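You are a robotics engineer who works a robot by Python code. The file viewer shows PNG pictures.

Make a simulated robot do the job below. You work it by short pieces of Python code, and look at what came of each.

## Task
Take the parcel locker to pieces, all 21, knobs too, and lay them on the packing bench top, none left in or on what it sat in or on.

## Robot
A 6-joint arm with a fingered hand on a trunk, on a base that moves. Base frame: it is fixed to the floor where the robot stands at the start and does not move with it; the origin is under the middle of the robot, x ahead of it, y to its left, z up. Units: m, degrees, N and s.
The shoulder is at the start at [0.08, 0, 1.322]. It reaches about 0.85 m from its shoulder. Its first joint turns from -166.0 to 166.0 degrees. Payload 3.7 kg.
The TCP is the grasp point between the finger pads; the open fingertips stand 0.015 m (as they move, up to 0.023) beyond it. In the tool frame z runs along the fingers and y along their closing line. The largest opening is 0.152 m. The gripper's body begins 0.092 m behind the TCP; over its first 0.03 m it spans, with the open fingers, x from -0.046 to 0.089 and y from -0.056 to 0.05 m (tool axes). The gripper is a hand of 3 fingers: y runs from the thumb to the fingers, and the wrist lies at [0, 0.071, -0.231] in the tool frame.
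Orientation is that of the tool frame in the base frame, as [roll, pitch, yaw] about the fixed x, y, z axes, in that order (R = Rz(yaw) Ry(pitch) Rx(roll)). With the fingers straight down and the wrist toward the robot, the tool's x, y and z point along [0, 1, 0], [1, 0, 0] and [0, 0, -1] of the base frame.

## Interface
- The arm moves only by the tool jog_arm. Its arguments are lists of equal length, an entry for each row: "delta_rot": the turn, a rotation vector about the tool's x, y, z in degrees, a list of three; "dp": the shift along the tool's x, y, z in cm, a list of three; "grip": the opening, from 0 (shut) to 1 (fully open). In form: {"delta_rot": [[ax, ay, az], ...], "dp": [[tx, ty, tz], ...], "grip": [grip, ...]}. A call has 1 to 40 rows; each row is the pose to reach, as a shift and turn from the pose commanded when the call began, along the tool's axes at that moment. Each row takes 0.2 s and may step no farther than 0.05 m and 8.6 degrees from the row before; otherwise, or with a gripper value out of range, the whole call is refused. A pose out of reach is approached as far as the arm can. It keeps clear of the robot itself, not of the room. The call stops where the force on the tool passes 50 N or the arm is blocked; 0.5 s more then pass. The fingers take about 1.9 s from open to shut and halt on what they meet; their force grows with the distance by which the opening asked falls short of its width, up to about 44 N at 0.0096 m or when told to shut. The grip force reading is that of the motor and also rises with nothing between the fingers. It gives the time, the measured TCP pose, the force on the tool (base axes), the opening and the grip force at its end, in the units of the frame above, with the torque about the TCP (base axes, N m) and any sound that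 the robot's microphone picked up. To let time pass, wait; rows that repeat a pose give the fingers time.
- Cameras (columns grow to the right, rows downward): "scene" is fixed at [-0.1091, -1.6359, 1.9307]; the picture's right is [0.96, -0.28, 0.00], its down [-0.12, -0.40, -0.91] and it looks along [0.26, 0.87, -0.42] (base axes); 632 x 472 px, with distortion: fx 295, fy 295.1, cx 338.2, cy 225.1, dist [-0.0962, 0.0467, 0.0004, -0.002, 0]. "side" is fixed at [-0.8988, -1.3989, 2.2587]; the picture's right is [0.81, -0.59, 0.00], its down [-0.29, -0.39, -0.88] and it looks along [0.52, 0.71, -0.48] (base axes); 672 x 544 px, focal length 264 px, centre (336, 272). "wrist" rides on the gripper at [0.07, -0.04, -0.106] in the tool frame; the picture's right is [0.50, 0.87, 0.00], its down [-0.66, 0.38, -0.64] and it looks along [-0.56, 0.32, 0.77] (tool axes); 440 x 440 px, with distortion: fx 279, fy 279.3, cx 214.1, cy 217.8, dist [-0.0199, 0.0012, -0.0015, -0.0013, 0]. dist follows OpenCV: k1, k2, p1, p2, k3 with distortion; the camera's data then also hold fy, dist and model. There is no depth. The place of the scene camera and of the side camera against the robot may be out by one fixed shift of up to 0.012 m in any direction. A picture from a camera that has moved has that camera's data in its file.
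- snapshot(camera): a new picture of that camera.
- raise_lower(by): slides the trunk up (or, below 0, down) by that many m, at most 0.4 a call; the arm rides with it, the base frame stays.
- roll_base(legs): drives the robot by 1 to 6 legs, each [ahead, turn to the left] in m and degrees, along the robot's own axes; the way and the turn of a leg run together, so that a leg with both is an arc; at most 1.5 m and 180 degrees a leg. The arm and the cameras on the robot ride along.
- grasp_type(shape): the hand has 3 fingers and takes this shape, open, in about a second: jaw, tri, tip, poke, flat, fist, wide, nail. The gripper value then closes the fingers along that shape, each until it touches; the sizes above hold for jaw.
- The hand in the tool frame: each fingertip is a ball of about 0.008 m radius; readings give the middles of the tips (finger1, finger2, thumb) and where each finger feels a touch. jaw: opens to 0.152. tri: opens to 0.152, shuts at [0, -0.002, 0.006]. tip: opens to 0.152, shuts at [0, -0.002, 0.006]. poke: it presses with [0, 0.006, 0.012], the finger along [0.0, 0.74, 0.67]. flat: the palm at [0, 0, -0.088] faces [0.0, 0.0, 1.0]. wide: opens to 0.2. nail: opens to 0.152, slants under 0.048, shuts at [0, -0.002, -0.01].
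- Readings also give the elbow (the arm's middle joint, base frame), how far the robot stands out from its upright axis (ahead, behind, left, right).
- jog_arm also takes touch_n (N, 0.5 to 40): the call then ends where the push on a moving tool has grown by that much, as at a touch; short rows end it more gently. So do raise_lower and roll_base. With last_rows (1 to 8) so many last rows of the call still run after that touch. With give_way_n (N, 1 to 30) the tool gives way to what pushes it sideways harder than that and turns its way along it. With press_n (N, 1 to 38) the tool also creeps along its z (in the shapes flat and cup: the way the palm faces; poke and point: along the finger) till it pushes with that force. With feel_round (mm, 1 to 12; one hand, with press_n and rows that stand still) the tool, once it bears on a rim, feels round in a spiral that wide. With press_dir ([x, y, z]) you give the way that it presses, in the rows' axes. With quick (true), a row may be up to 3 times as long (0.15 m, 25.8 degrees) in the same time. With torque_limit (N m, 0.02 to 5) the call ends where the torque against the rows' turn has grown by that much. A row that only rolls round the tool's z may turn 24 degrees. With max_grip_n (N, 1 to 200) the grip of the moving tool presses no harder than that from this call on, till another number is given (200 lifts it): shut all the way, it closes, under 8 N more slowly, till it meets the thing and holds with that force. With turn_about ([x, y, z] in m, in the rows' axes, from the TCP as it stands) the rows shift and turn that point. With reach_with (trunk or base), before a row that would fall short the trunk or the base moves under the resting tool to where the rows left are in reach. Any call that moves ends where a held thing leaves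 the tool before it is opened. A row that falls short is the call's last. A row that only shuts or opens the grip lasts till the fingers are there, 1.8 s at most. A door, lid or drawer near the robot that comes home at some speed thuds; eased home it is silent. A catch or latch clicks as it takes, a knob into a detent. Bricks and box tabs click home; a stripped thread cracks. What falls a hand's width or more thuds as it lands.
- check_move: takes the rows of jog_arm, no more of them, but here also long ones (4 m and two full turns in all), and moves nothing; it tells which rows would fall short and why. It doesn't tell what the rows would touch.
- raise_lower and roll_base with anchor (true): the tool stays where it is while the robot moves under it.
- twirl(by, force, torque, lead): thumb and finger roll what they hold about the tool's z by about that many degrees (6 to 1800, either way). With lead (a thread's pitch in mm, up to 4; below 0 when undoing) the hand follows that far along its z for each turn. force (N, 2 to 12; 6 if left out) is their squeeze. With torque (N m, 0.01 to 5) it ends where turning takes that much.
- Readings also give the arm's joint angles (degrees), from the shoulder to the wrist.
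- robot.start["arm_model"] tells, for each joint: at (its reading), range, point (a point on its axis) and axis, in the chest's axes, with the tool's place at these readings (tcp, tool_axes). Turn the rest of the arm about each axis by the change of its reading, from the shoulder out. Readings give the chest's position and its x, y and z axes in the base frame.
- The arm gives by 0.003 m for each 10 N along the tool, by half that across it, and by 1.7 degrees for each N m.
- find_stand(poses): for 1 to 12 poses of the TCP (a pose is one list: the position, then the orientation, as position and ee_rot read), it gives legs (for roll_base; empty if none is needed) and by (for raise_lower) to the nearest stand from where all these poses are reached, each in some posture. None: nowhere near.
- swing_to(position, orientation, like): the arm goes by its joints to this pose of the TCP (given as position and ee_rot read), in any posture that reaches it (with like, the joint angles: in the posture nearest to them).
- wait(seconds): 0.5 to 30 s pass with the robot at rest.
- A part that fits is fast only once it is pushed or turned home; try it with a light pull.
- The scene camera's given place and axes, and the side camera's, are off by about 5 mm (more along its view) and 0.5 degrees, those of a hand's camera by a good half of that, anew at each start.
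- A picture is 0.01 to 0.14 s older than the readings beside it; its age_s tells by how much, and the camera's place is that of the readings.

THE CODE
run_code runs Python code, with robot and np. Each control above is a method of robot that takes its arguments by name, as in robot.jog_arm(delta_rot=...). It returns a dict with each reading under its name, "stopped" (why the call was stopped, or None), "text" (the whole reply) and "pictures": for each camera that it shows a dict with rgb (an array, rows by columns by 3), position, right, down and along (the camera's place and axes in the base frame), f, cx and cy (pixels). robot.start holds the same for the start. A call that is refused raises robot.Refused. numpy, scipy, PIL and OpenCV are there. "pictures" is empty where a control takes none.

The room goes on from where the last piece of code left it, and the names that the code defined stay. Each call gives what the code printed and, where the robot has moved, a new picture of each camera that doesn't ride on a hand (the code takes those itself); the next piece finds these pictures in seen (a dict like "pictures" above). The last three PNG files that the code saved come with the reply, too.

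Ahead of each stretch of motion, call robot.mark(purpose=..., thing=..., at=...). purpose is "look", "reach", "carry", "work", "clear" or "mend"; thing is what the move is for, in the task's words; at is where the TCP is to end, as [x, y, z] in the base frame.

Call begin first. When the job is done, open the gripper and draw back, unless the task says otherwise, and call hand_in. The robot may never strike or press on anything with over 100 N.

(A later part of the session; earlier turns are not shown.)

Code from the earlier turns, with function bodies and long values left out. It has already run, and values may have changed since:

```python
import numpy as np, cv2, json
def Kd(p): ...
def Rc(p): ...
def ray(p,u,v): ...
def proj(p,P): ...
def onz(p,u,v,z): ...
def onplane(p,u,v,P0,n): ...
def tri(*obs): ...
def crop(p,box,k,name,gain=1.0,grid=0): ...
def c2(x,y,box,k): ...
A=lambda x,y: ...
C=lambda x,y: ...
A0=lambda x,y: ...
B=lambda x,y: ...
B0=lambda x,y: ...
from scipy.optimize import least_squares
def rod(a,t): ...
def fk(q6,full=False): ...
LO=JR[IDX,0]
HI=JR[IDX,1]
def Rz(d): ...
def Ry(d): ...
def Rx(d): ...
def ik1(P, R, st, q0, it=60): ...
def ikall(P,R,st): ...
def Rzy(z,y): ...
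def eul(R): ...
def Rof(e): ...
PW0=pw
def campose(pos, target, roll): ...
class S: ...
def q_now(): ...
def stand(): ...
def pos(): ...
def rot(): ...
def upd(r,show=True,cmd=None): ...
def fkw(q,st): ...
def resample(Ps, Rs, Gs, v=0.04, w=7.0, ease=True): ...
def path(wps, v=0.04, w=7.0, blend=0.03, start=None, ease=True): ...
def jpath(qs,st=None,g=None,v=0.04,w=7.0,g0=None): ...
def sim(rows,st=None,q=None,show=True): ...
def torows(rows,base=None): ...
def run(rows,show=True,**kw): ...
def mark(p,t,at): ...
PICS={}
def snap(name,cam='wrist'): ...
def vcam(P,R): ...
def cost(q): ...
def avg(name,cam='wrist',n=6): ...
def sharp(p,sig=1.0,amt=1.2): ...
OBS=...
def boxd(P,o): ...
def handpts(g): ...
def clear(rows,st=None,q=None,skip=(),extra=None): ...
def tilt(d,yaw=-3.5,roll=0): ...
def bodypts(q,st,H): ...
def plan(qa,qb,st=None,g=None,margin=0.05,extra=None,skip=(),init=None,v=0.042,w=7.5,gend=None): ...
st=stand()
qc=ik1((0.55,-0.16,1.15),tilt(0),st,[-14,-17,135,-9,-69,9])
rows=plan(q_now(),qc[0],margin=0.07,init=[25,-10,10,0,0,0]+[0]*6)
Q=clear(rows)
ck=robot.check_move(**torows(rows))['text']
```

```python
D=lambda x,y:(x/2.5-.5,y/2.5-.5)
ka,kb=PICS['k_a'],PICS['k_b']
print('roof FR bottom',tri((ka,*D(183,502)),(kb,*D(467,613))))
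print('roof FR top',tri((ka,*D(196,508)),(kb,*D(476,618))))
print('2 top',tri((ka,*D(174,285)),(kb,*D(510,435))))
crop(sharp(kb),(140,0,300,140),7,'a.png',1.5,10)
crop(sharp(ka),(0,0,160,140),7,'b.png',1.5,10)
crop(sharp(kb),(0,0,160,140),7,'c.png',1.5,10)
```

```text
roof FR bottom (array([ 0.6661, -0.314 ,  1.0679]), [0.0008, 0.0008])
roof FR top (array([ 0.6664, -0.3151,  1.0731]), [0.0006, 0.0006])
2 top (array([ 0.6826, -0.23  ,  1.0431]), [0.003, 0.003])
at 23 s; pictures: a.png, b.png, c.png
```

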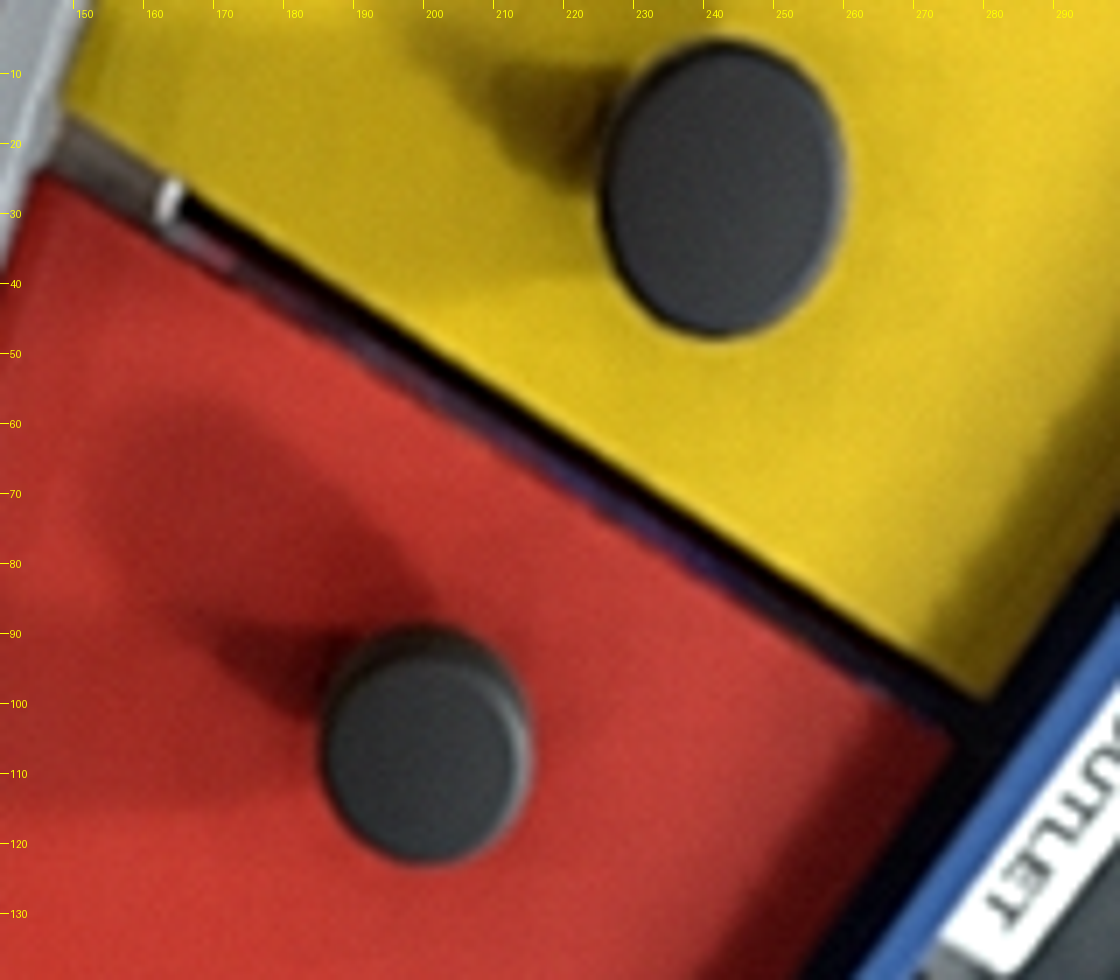

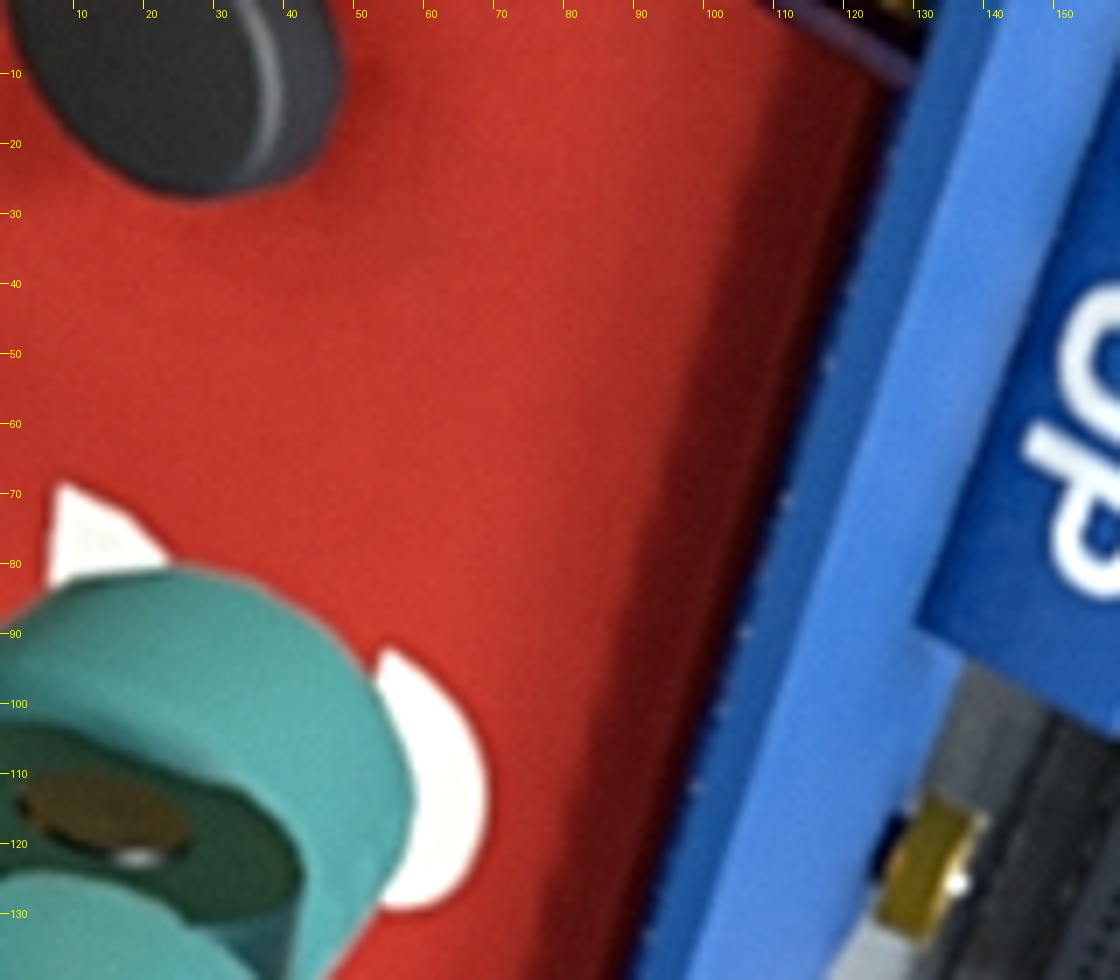

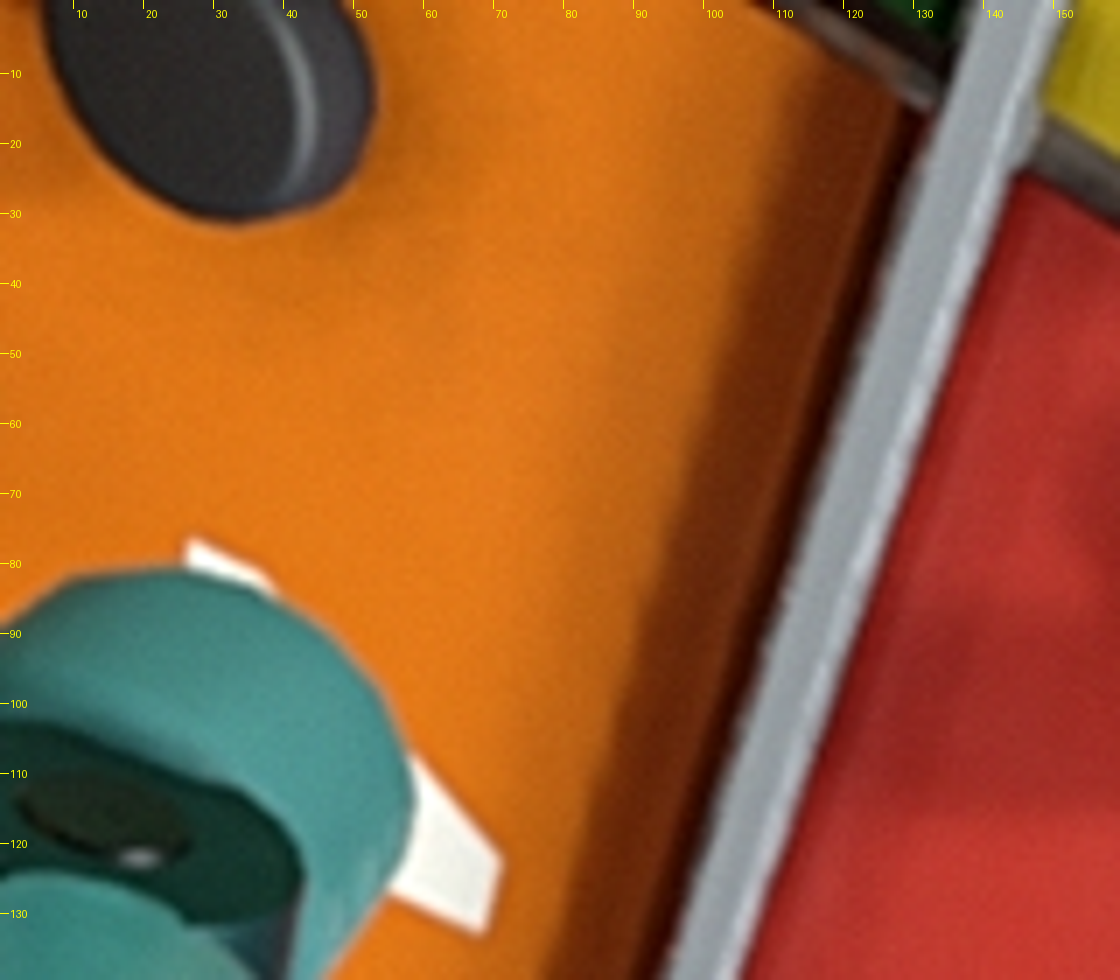

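```python
Ea=lambda x,y:c2(x,y,(0,0),7); Eb=lambda x,y:c2(x,y,(140,0),7)
print('glyph',tri((ka,*Ea(62,483)),(kb,*D(408,364))))
print('door2 top inner',tri((ka,*Ea(897,88)),(kb,*Eb(958,738))))
print('door2 top outer',tri((ka,*D(186,478)),(kb,*D(469,595))))
def fitcirc(obs,c0,n,r0,fixr=False):
    n=np.array(n,float)
    def f(x): return np.array([np.linalg.norm(onplane(p,u,v,x[:3],n)-x[:3])-(r0 if fixr else x[3]) for p,u,v in obs])
    r=least_squares(f,np.r_[c0,r0],x_scale=0.01);return r.x,np.abs(r.fun).max()
nf=Rz(-3.3)@[1,0,0]
o2=[(kb,*Eb(*a)) for a in[(320,750),(345,825),(425,865),(500,830),(528,760),(495,680),(425,652),(350,683)]]+[(ka,*Ea(*a)) for a in[(12,0),(50,100),(110,165),(190,198),(255,172),(280,100),(250,0)]]
k2,e=fitcirc(o2,[0.65,-0.16,1.02],nf,0.012);print('knob2',k2,e)
def fitplane(p,pts,P0,n):
    X=np.array([onplane(p,u,v,P0,n) for u,v in pts]);r=least_squares(lambda x:np.r_[np.linalg.norm(X-x[:3],axis=1)-x[3],10*(x[:3]-P0)@n],np.r_[X.mean(0),0.01],x_scale=0.01);return r.x
k1=fitplane(kb,[Eb(*a) for a in[(725,45),(812,90),(845,180),(805,298),(715,338),(635,290),(608,190),(645,85)]],k2[:3],nf);print('knob1',k1)
k4=fitplane(kb,[Ea(*a) for a in[(45,0),(75,100),(140,185),(230,222),(290,195),(315,120),(275,0)]],k2[:3],nf);print('knob4',k4)
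P0=tri((ka,*Ea(62,483)),(kb,*D(408,364)))[0]
for n,a in[('red top inner',Eb(958,738)),('red bot inner',Eb(35,172)),('yel top inner',Eb(990,700)),('yel bot inner',Eb(62,108)),('red top outer',D(469,595)),('red bot outer',D(214,490)),('orange top outer',D(193,481)),('orange top inner',Ea(925,112))]:
    print(n,onplane(kb,*a,P0,nf))
Pr=np.array([0.6662,-0.3145,1.07])
for n,a in[('mid FR bot',D(190,506)),('mid FR top',D(203,511)),('roof bot edge',D(880,0)),('roof top edge',D(912,0))]:print(n,onplane(kb,*a,Pr,nf))
```

```text
glyph (array([ 0.6795, -0.2178,  0.9957]), [0.001, 0.001])
door2 top inner (array([ 0.6866, -0.139 ,  1.0634]), [0.0011, 0.0011])
door2 top outer (array([ 0.6718, -0.3073,  1.0653]), [0.0001, 0.0001])
knob2 [ 0.6643 -0.1648  1.0073  0.0115] 0.0007802088750579507
knob1 [ 0.6678 -0.1048  1.0072  0.0112]
knob4 [ 0.6643 -0.1646  0.883   0.0114]
red top inner [ 0.6841 -0.1373  1.0625]
red bot inner [ 0.684  -0.1392  0.9486]
yel top inner [ 0.6844 -0.132   1.063 ]
yel bot inner [ 0.6844 -0.133   0.949 ]
red top outer [ 0.6742 -0.3097  1.0662]
red bot outer [ 0.6743 -0.3086  0.948 ]
orange top outer [ 0.6743 -0.3083  0.9394]
orange top inner [ 0.684  -0.139   0.9391]
mid FR bot [ 0.6662 -0.3142  0.9424]
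mid FR top [ 0.6662 -0.3141  0.9476]
roof bot edge [ 0.681  -0.0578  1.0605]
roof top edge [ 0.6812 -0.0535  1.0677]
at 23 s; pictures: none, as the robot has not moved
```

```python
YAW=-3.3; nf=Rz(YAW)@[1,0,0]; lf=Rz(YAW)@[0,1,0]; UP=np.array([0,0,1.])
Rh=tilt(0,YAW)
K2=k2[:3].copy();K1=k1[:3].copy();K4=k4[:3].copy()
mark('reach','knob of door 2',K2)
upd(robot.grasp_type(shape='tip'));print(S.r['fingertips'])
rows=path([(K2-0.03*nf,Rh,0.04/0.152)],v=0.015);sim(rows)
run(rows);print(S.r['fingertips'])
p=avg('k_c',n=2);crop(sharp(p),(100,60,340,300),4.5,'a.png',1.3,20)
print(proj(p,[K2,K1]))
```

```text
t 24.1 P [0.553, -0.159, 1.0193] rpy [90.2, -0.1, 86.5] F [0.6, 0.3, 0.4] M [0.0, -0.01, -0.01] w 0.1518 ff 0.0 q [ -3.1 -11.6 129.5  -2.4 -68.2   3. ] cz 1.34
[[0.0729, 0.0417, 0.0062], [-0.0734, 0.0419, 0.0055], [0.0003, -0.0843, 0.0059]]
rows 7 maxerr 0.0000 maxstep [1. 2. 3. 0. 1. 0.] margin [160.  55.  18. 161.  47. 169.] end [ -3.   0. 115.  -2. -65.   2.]
t 26.0 P [0.6344, -0.1629, 1.0075] rpy [89.7, 0.0, 86.5] F [0.1, 0.3, 0.6] M [-0.02, 0.02, 0.01] w 0.0536 ff 0.2 q [ -2.4   1.1 113.4  -2.  -64.2   2.4] cz 1.34
   > joints allow a turn about the tool's z of: [160.0, -160.0]
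[[0.0277, 0.0159, 0.0073], [-0.0282, 0.0153, 0.0071], [-0.0003, -0.0392, 0.0077]]
[[210.4706 169.5831]
 [277.2913  66.2975]]
at 26 s; pictures: scene, side, a.png
```

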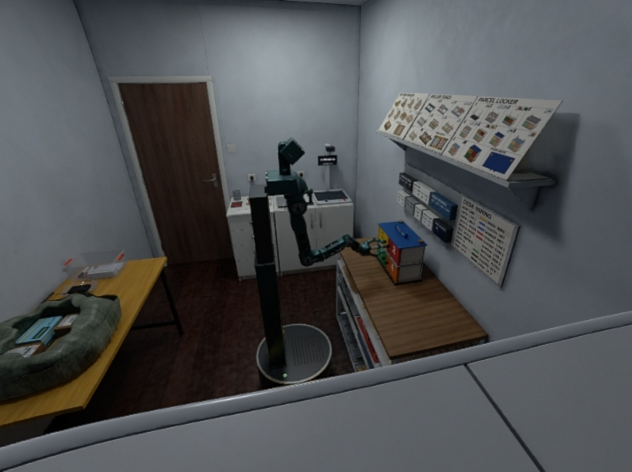

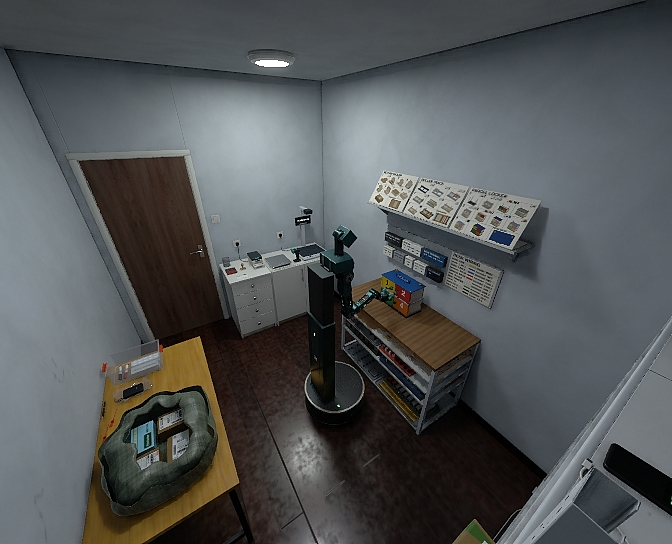

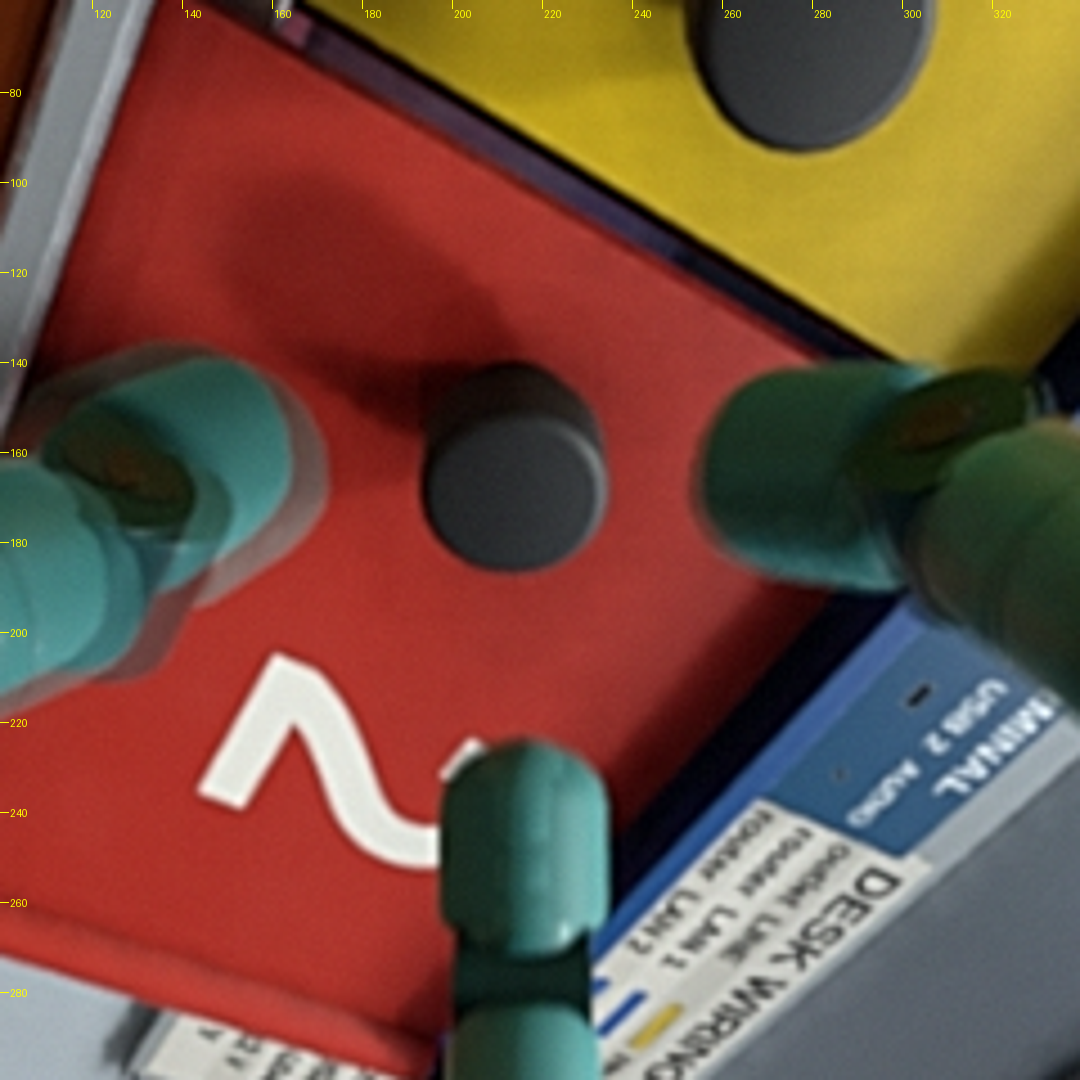

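```python
rows=path([(K2-0.001*nf,Rh,0.034/0.152)],v=0.012)
run(rows);print(S.r['fingertips'])
mark('work','knob of door 2',K2)
r=upd(robot.twirl(by=-360,force=8,lead=-1.0));print(r['fingertips'])
p=snap('k_d');crop(sharp(p),(100,60,340,300),4.5,'a.png',1.3,20)
```

```text
t 27.5 P [0.6635, -0.1648, 1.0072] rpy [89.6, 0.0, 86.6] F [0.5, 0.4, 0.2] M [0.02, -0.01, 0.01] w 0.0323 ff 0.1 q [ -2.1   5.9 107.6  -1.8 -63.1   2.2] cz 1.34
   > joints allow a turn about the tool's z of: [160.0, -160.0]
[[0.0214, 0.0119, 0.0061], [-0.0211, 0.0119, 0.0065], [0.0002, -0.0252, 0.0074]]
t 59.0 P [0.6571, -0.1626, 1.006] rpy [-90.4, 40.6, -93.8] F [0.1, -0.9, -0.9] M [0.04, -0.02, 0.02] w 0.0217 ff 12.7 q [ -10.8    4.7   82.4 -133.1  -49.4   -8.4] cz 1.34
   > touch: [[0.0095, 0.0042, 0.0053], [-0.0093, 0.0035, 0.0045], [0.0004, -0.0138, 0.0062]]
   > fingers rolled: -321.0
   > strokes: 4
   > stopped: it has come off its thread and is still held
   STOPPED it has come off its thread and is still held
[[0.0146, 0.0093, 0.0049], [-0.013, 0.0083, 0.0049], [0.0003, -0.0181, 0.0048]]
at 59 s; pictures: scene, side, a.png
```

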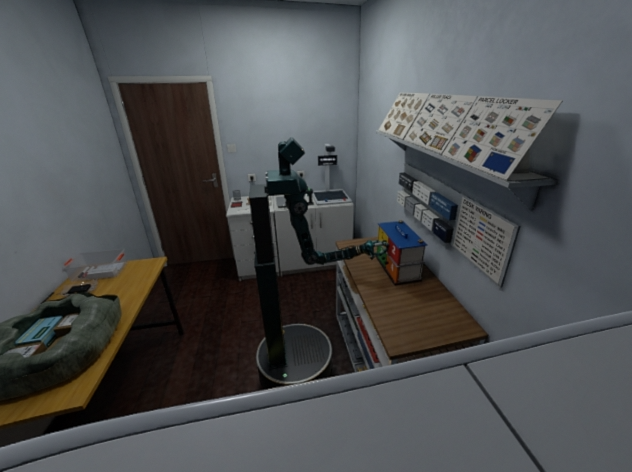

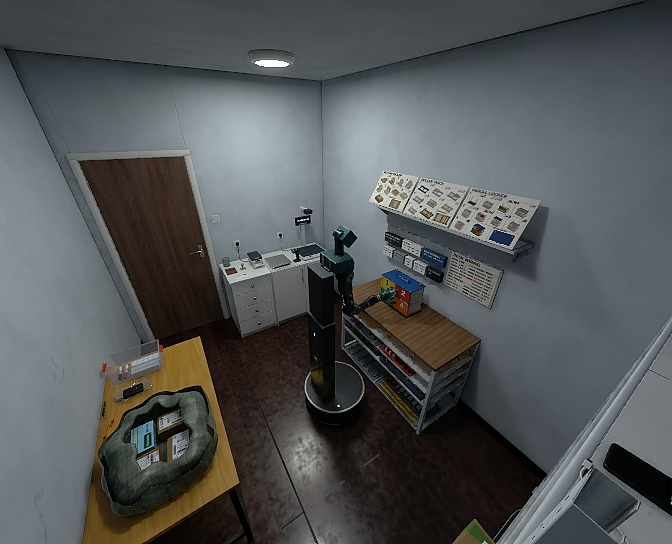

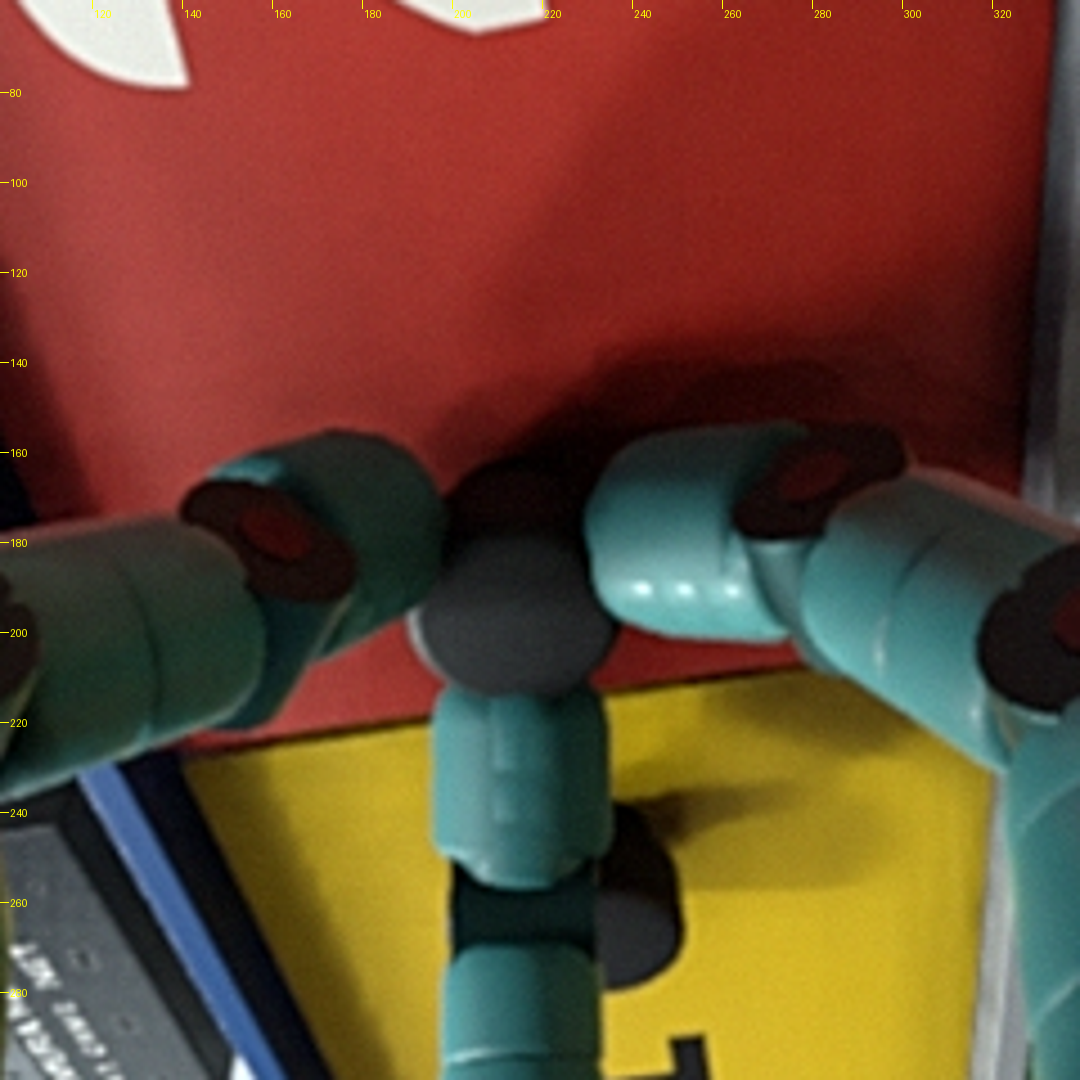

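```python
from PIL import ImageDraw
def over(p,lines,box=(0,0,440,440),k=2.5,name='a.png',gain=1.3,grid=20):
    im=crop(p,box,k,name,gain,grid);d=ImageDraw.Draw(im)
    for L in lines:
        L=np.array(L,float)
        if L.ndim==1:
            u=(proj(p,L)[0]+.5-box[:2])*k;d.ellipse([u[0]-4,u[1]-4,u[0]+4,u[1]+4],outline=(0,255,255));continue
        X=np.vstack([np.linspace(L[i],L[i+1],12) for i in range(len(L)-1)]);ok=(X-p['position'])@p['along']>0.02
        U=(proj(p,X)+.5-box[:2])*k
        Q=(X-p['position'])@Rc(p);ok&=np.hypot(Q[:,0],Q[:,1])/np.abs(Q[:,2])<1.6
        for i in range(len(U)-1):
            if ok[i] and ok[i+1]:d.line([tuple(U[i]),tuple(U[i+1])],fill=(0,255,255))
    im.save(name)
red=[[0.6841,-0.138,1.0635],[0.684,-0.138,0.9486],[0.6743,-0.3086,0.948],[0.6742,-0.309,1.0645],[0.6841,-0.138,1.0635]]
yel=[[0.6844,-0.132,1.063],[0.6844,-0.1325,0.949]]
over(avg('k_d',n=2),[red,yel,np.array([0.6795,-0.2178,0.9957]),K1])
print(r['text'])
```

```text
time: 59.0
position: [0.6571, -0.1626, 1.006]
ee_rot: [-90.4, 40.6, -93.8]
force: [0.1, -0.9, -0.9]
moment: [0.04, -0.02, 0.02]
width: 0.0217
finger_force: 12.7
shape: tip
fingertips: [[0.0146, 0.0093, 0.0049], [-0.013, 0.0083, 0.0049], [0.0003, -0.0181, 0.0048]]
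touch: [[0.0095, 0.0042, 0.0053], [-0.0093, 0.0035, 0.0045], [0.0004, -0.0138, 0.0062]]
joint angles: [-10.8, 4.7, 0.0, 82.4, -133.1, -49.4, -8.4]
elbow: [0.1731, -0.1351, 1.0044]
trunk travel left (down, up): [-0.701, 0.139]
robot x, y, heading: [0.0355, -0.1396, -3.9]
stands out: [0.645, 0.268, 0.304, 0.304]
chest position: [0.03, -0.1388, 1.34]
chest axes: [[0.9981, -0.0617, -0.0002], [0.0617, 0.9981, 0.0001], [0.0002, -0.0002, 1.0]]
fingers rolled: -321.0
strokes: 4
stopped: it has come off its thread and is still held
at 59 s; pictures: a.png
```

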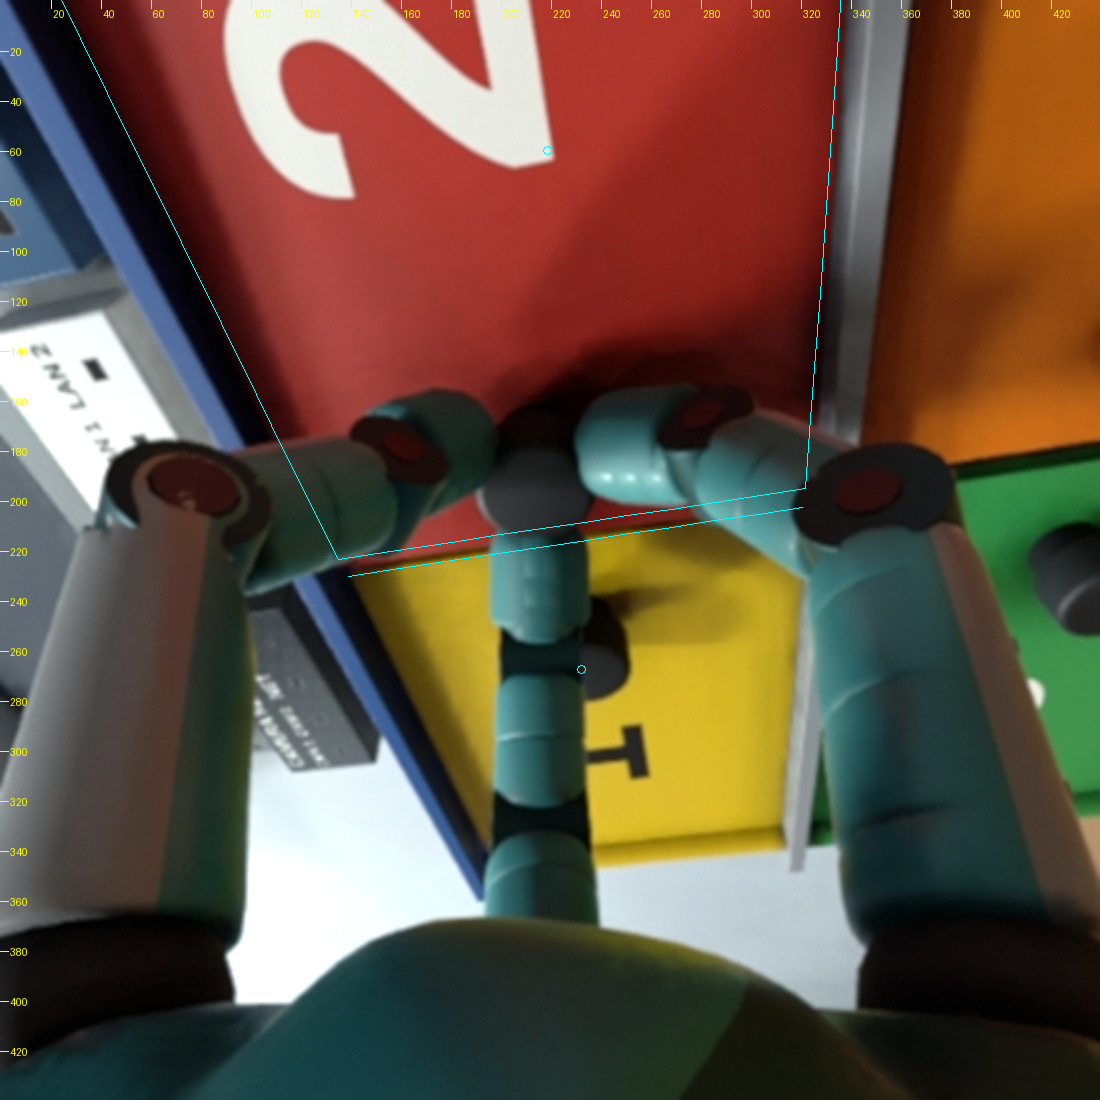

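```python
print(S.grip)
S.grip=0.0
mark('work','knob of door 2',pos()-0.012*nf)
rows=path([(S.cmd[0]-0.012*nf,None,0.0)],v=0.004,ease=False)
run(rows,max_grip_n=12,touch_n=8)
over(avg('k_e',n=2),[red,yel,np.array([0.6795,-0.2178,0.9957]),K1])
```

```text
0.22368421052631582
t 60.3 P [0.6449, -0.1615, 1.0067] rpy [-90.5, 40.6, -93.9] F [-0.8, 0.0, -0.4] M [-0.03, 0.01, 0.02] w 0.0232 ff 11.6 q [ -11.3    2.6   85.1 -132.4  -49.2   -9.5] cz 1.34
   > touch: [[0.0093, 0.005, 0.0046], [-0.0097, 0.0039, 0.0051], [-0.0001, -0.0127, 0.0053]]
   > joints allow a turn about the tool's z of: [300.0, -30.0]
   > heard: pop
at 60 s; pictures: scene, side, a.png
```

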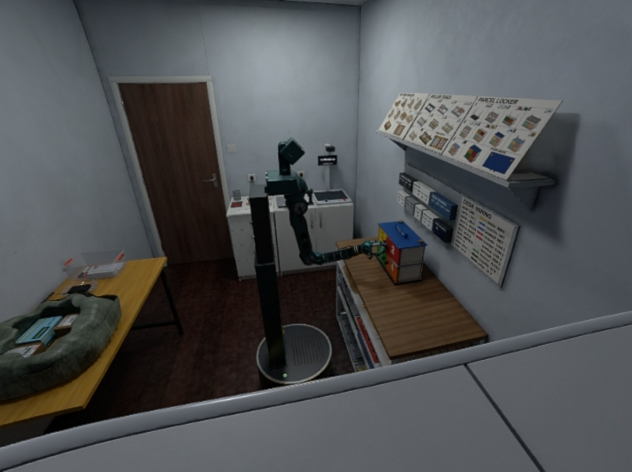

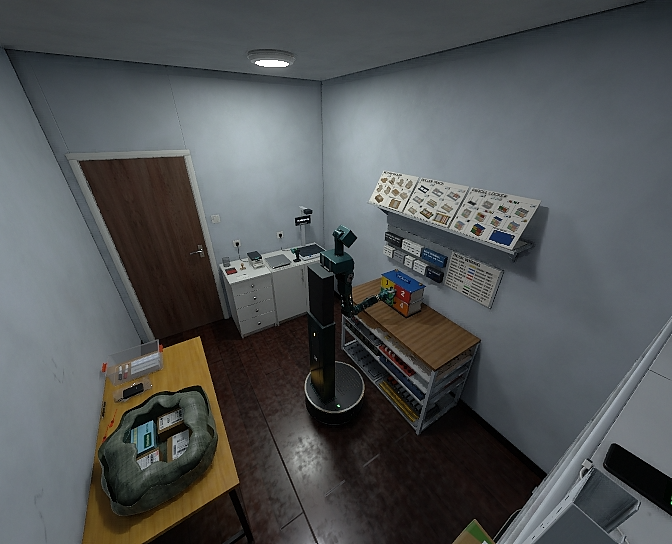

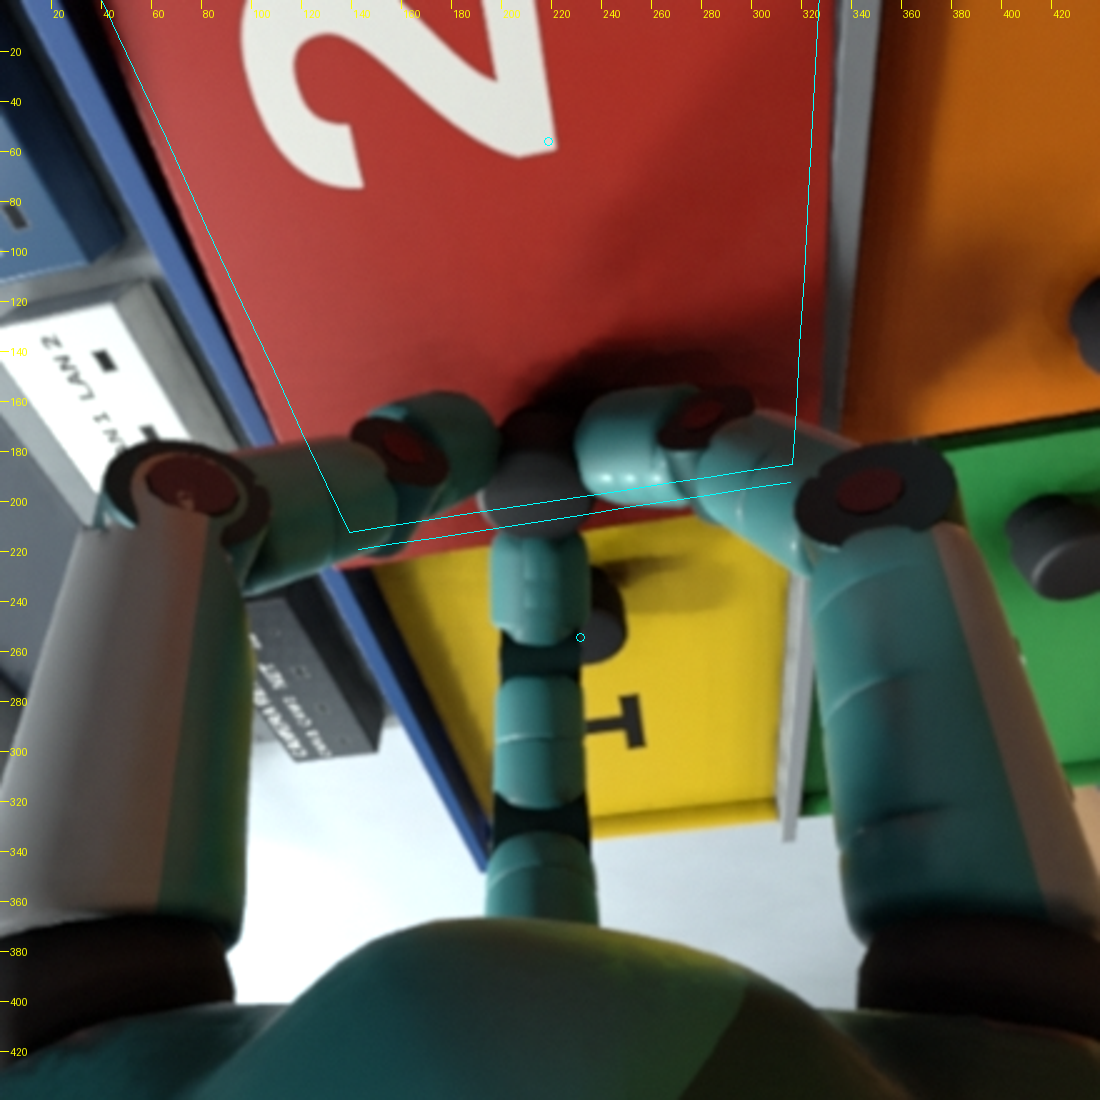

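```python
HR=np.array([0.678,-0.304,0])
def swing(P,a,H=HR): return (np.array(P)-H)@Rz(a).T+H
for nm,pts in(('k_d',[D(352,570),D(700,519)]),('k_e',[D(335,568),D(700,517)])):
    p=PICS[nm]
    def f(a):
        L=proj(p,swing(red[:2],a[0]));t=L[1]-L[0];n=np.array([-t[1],t[0]])/np.linalg.norm(t);return [(np.array(q)-L[0])@n for q in pts]
    r_=least_squares(f,[1.0]);print(nm,r_.x,r_.fun,swing(K2,r_.x[0]),proj(p,swing([0.6795,-0.2178,0.9957],r_.x[0])))
crop(sharp(PICS['k_d']),(150,120,290,240),7,'a.png',2.5,10)
crop(sharp(PICS['k_e']),(150,120,290,240),7,'b.png',2.5,10)
crop(sharp(PICS['k_e']),(380,170,440,260),10,'c.png',1.8,10)
```

```text
k_d [1.8832] [-0.1246  0.1179] [ 0.6598 -0.1653  1.0073] [[218.6045  60.8655]]
k_e [5.5267] [-0.6139  0.5791] [ 0.651  -0.1667  1.0073] [[219.0953  57.7429]]
at 60 s; pictures: a.png, b.png, c.png
```

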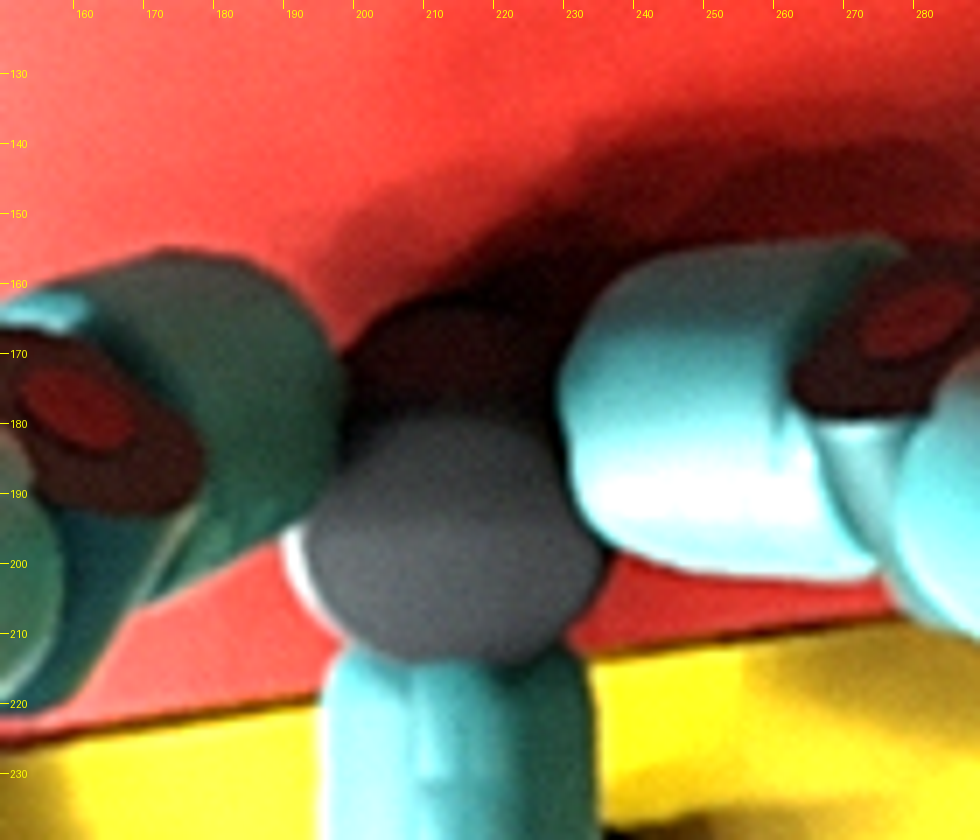

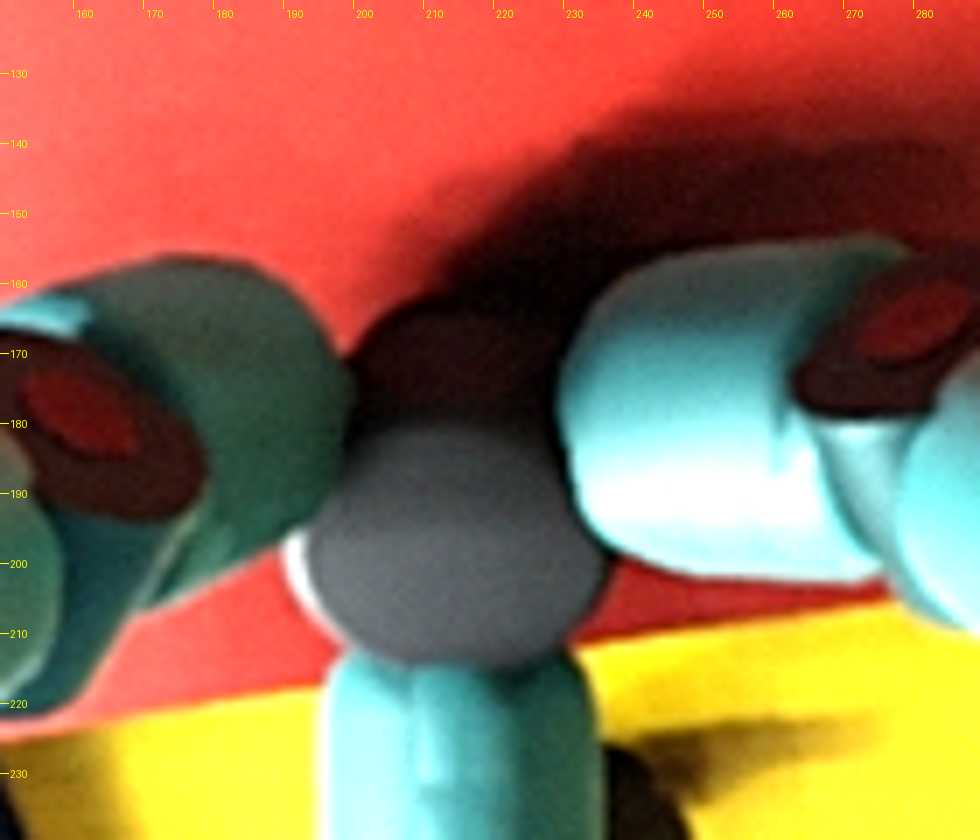

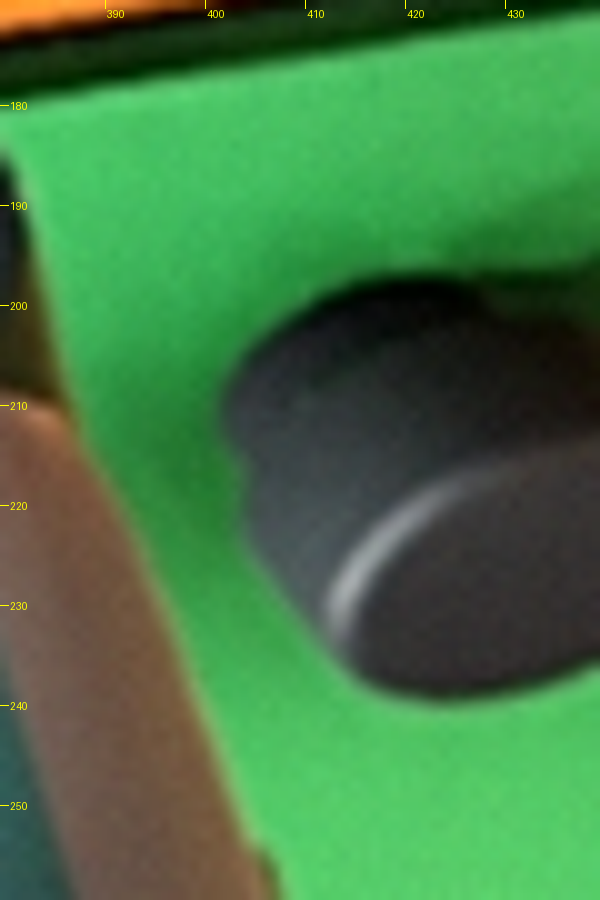

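```python
n2=Rz(YAW+6)@[1,0,0]
P=S.cmd[0];R=Rz(6)@S.cmd[1]
mark('work','knob of door 2',P-0.016*n2)
rows=[(P+[0,-0.002,0],Rz(3)@S.cmd[1],0),(P+[0,-0.003,0]-0.002*n2,R,0),(P+[0,-0.003,0]-0.010*n2,R,0),(P+[0,-0.003,0]-0.018*n2,R,0)]
sim(rows);run(rows)
over(avg('k_f',n=2),[red,swing(red,5.5),yel,K1])
```

```text
rows 4 maxerr 0.0001 maxstep [2. 2. 2. 4. 4. 6.] margin [155.  63.  56.  24.  69. 167.] end [  -7.   -3.   91. -140.  -42.    1.]
t 61.6 P [0.6274, -0.1663, 1.0069] rpy [-90.5, 40.6, -87.9] F [0.6, 0.1, -1.2] M [0.02, 0.0, -0.02] w 0.0232 ff 12.1 q [  -6.3   -1.7   89.9 -140.2  -41.2    1. ] cz 1.3396
   > touch: [[0.0096, 0.0053, 0.006], [-0.0096, 0.0041, 0.0046], [0.0002, -0.0132, 0.0057]]
   > joints allow a turn about the tool's z of: [310.0, -20.0]
at 62 s; pictures: scene, side, a.png
```

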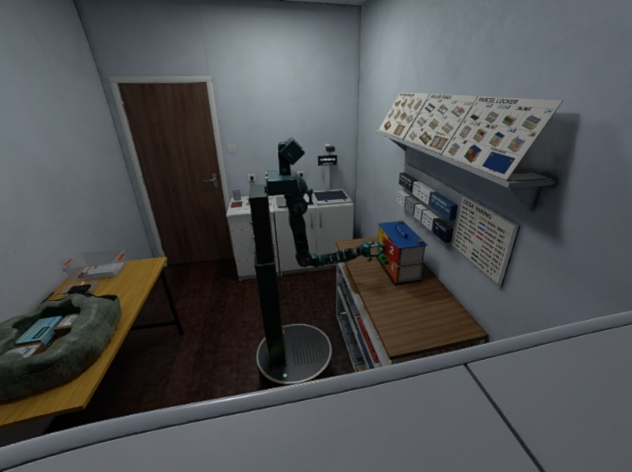

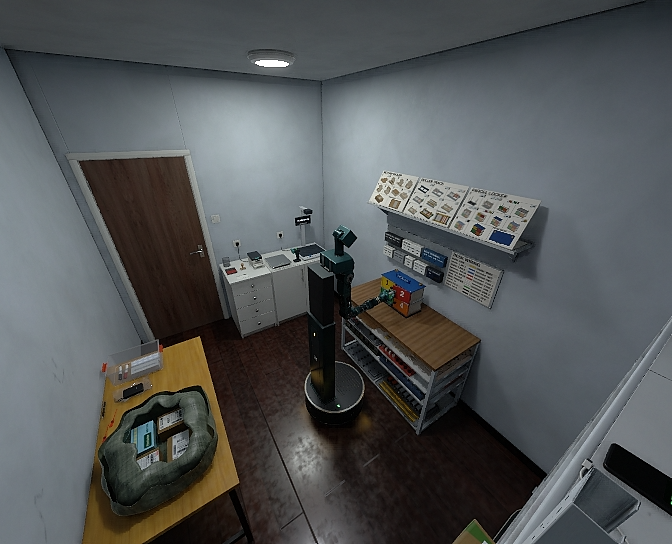

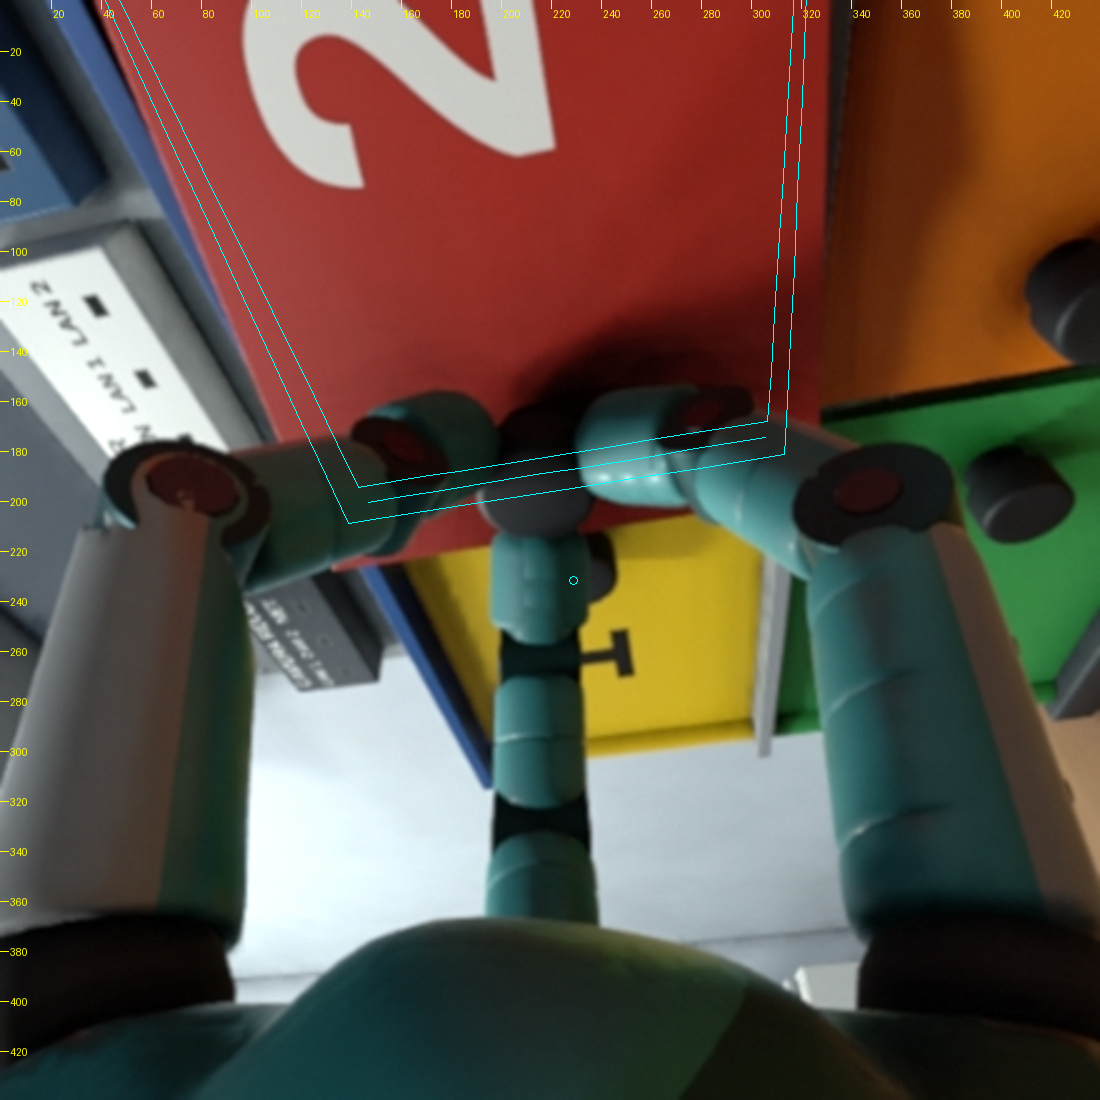

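```python
crop(sharp(kb),(140,135,215,200),12,'a.png',1.0,10)
ims=[crop(sharp(PICS[n]),(20,0,360,240),3.2,'t.png',1.6,20) for n in('k_d','k_e','k_f')]
ims[0].save('b.png');ims[2].save('c.png')
```

```text
at 62 s; pictures: t.png, b.png, c.png
```

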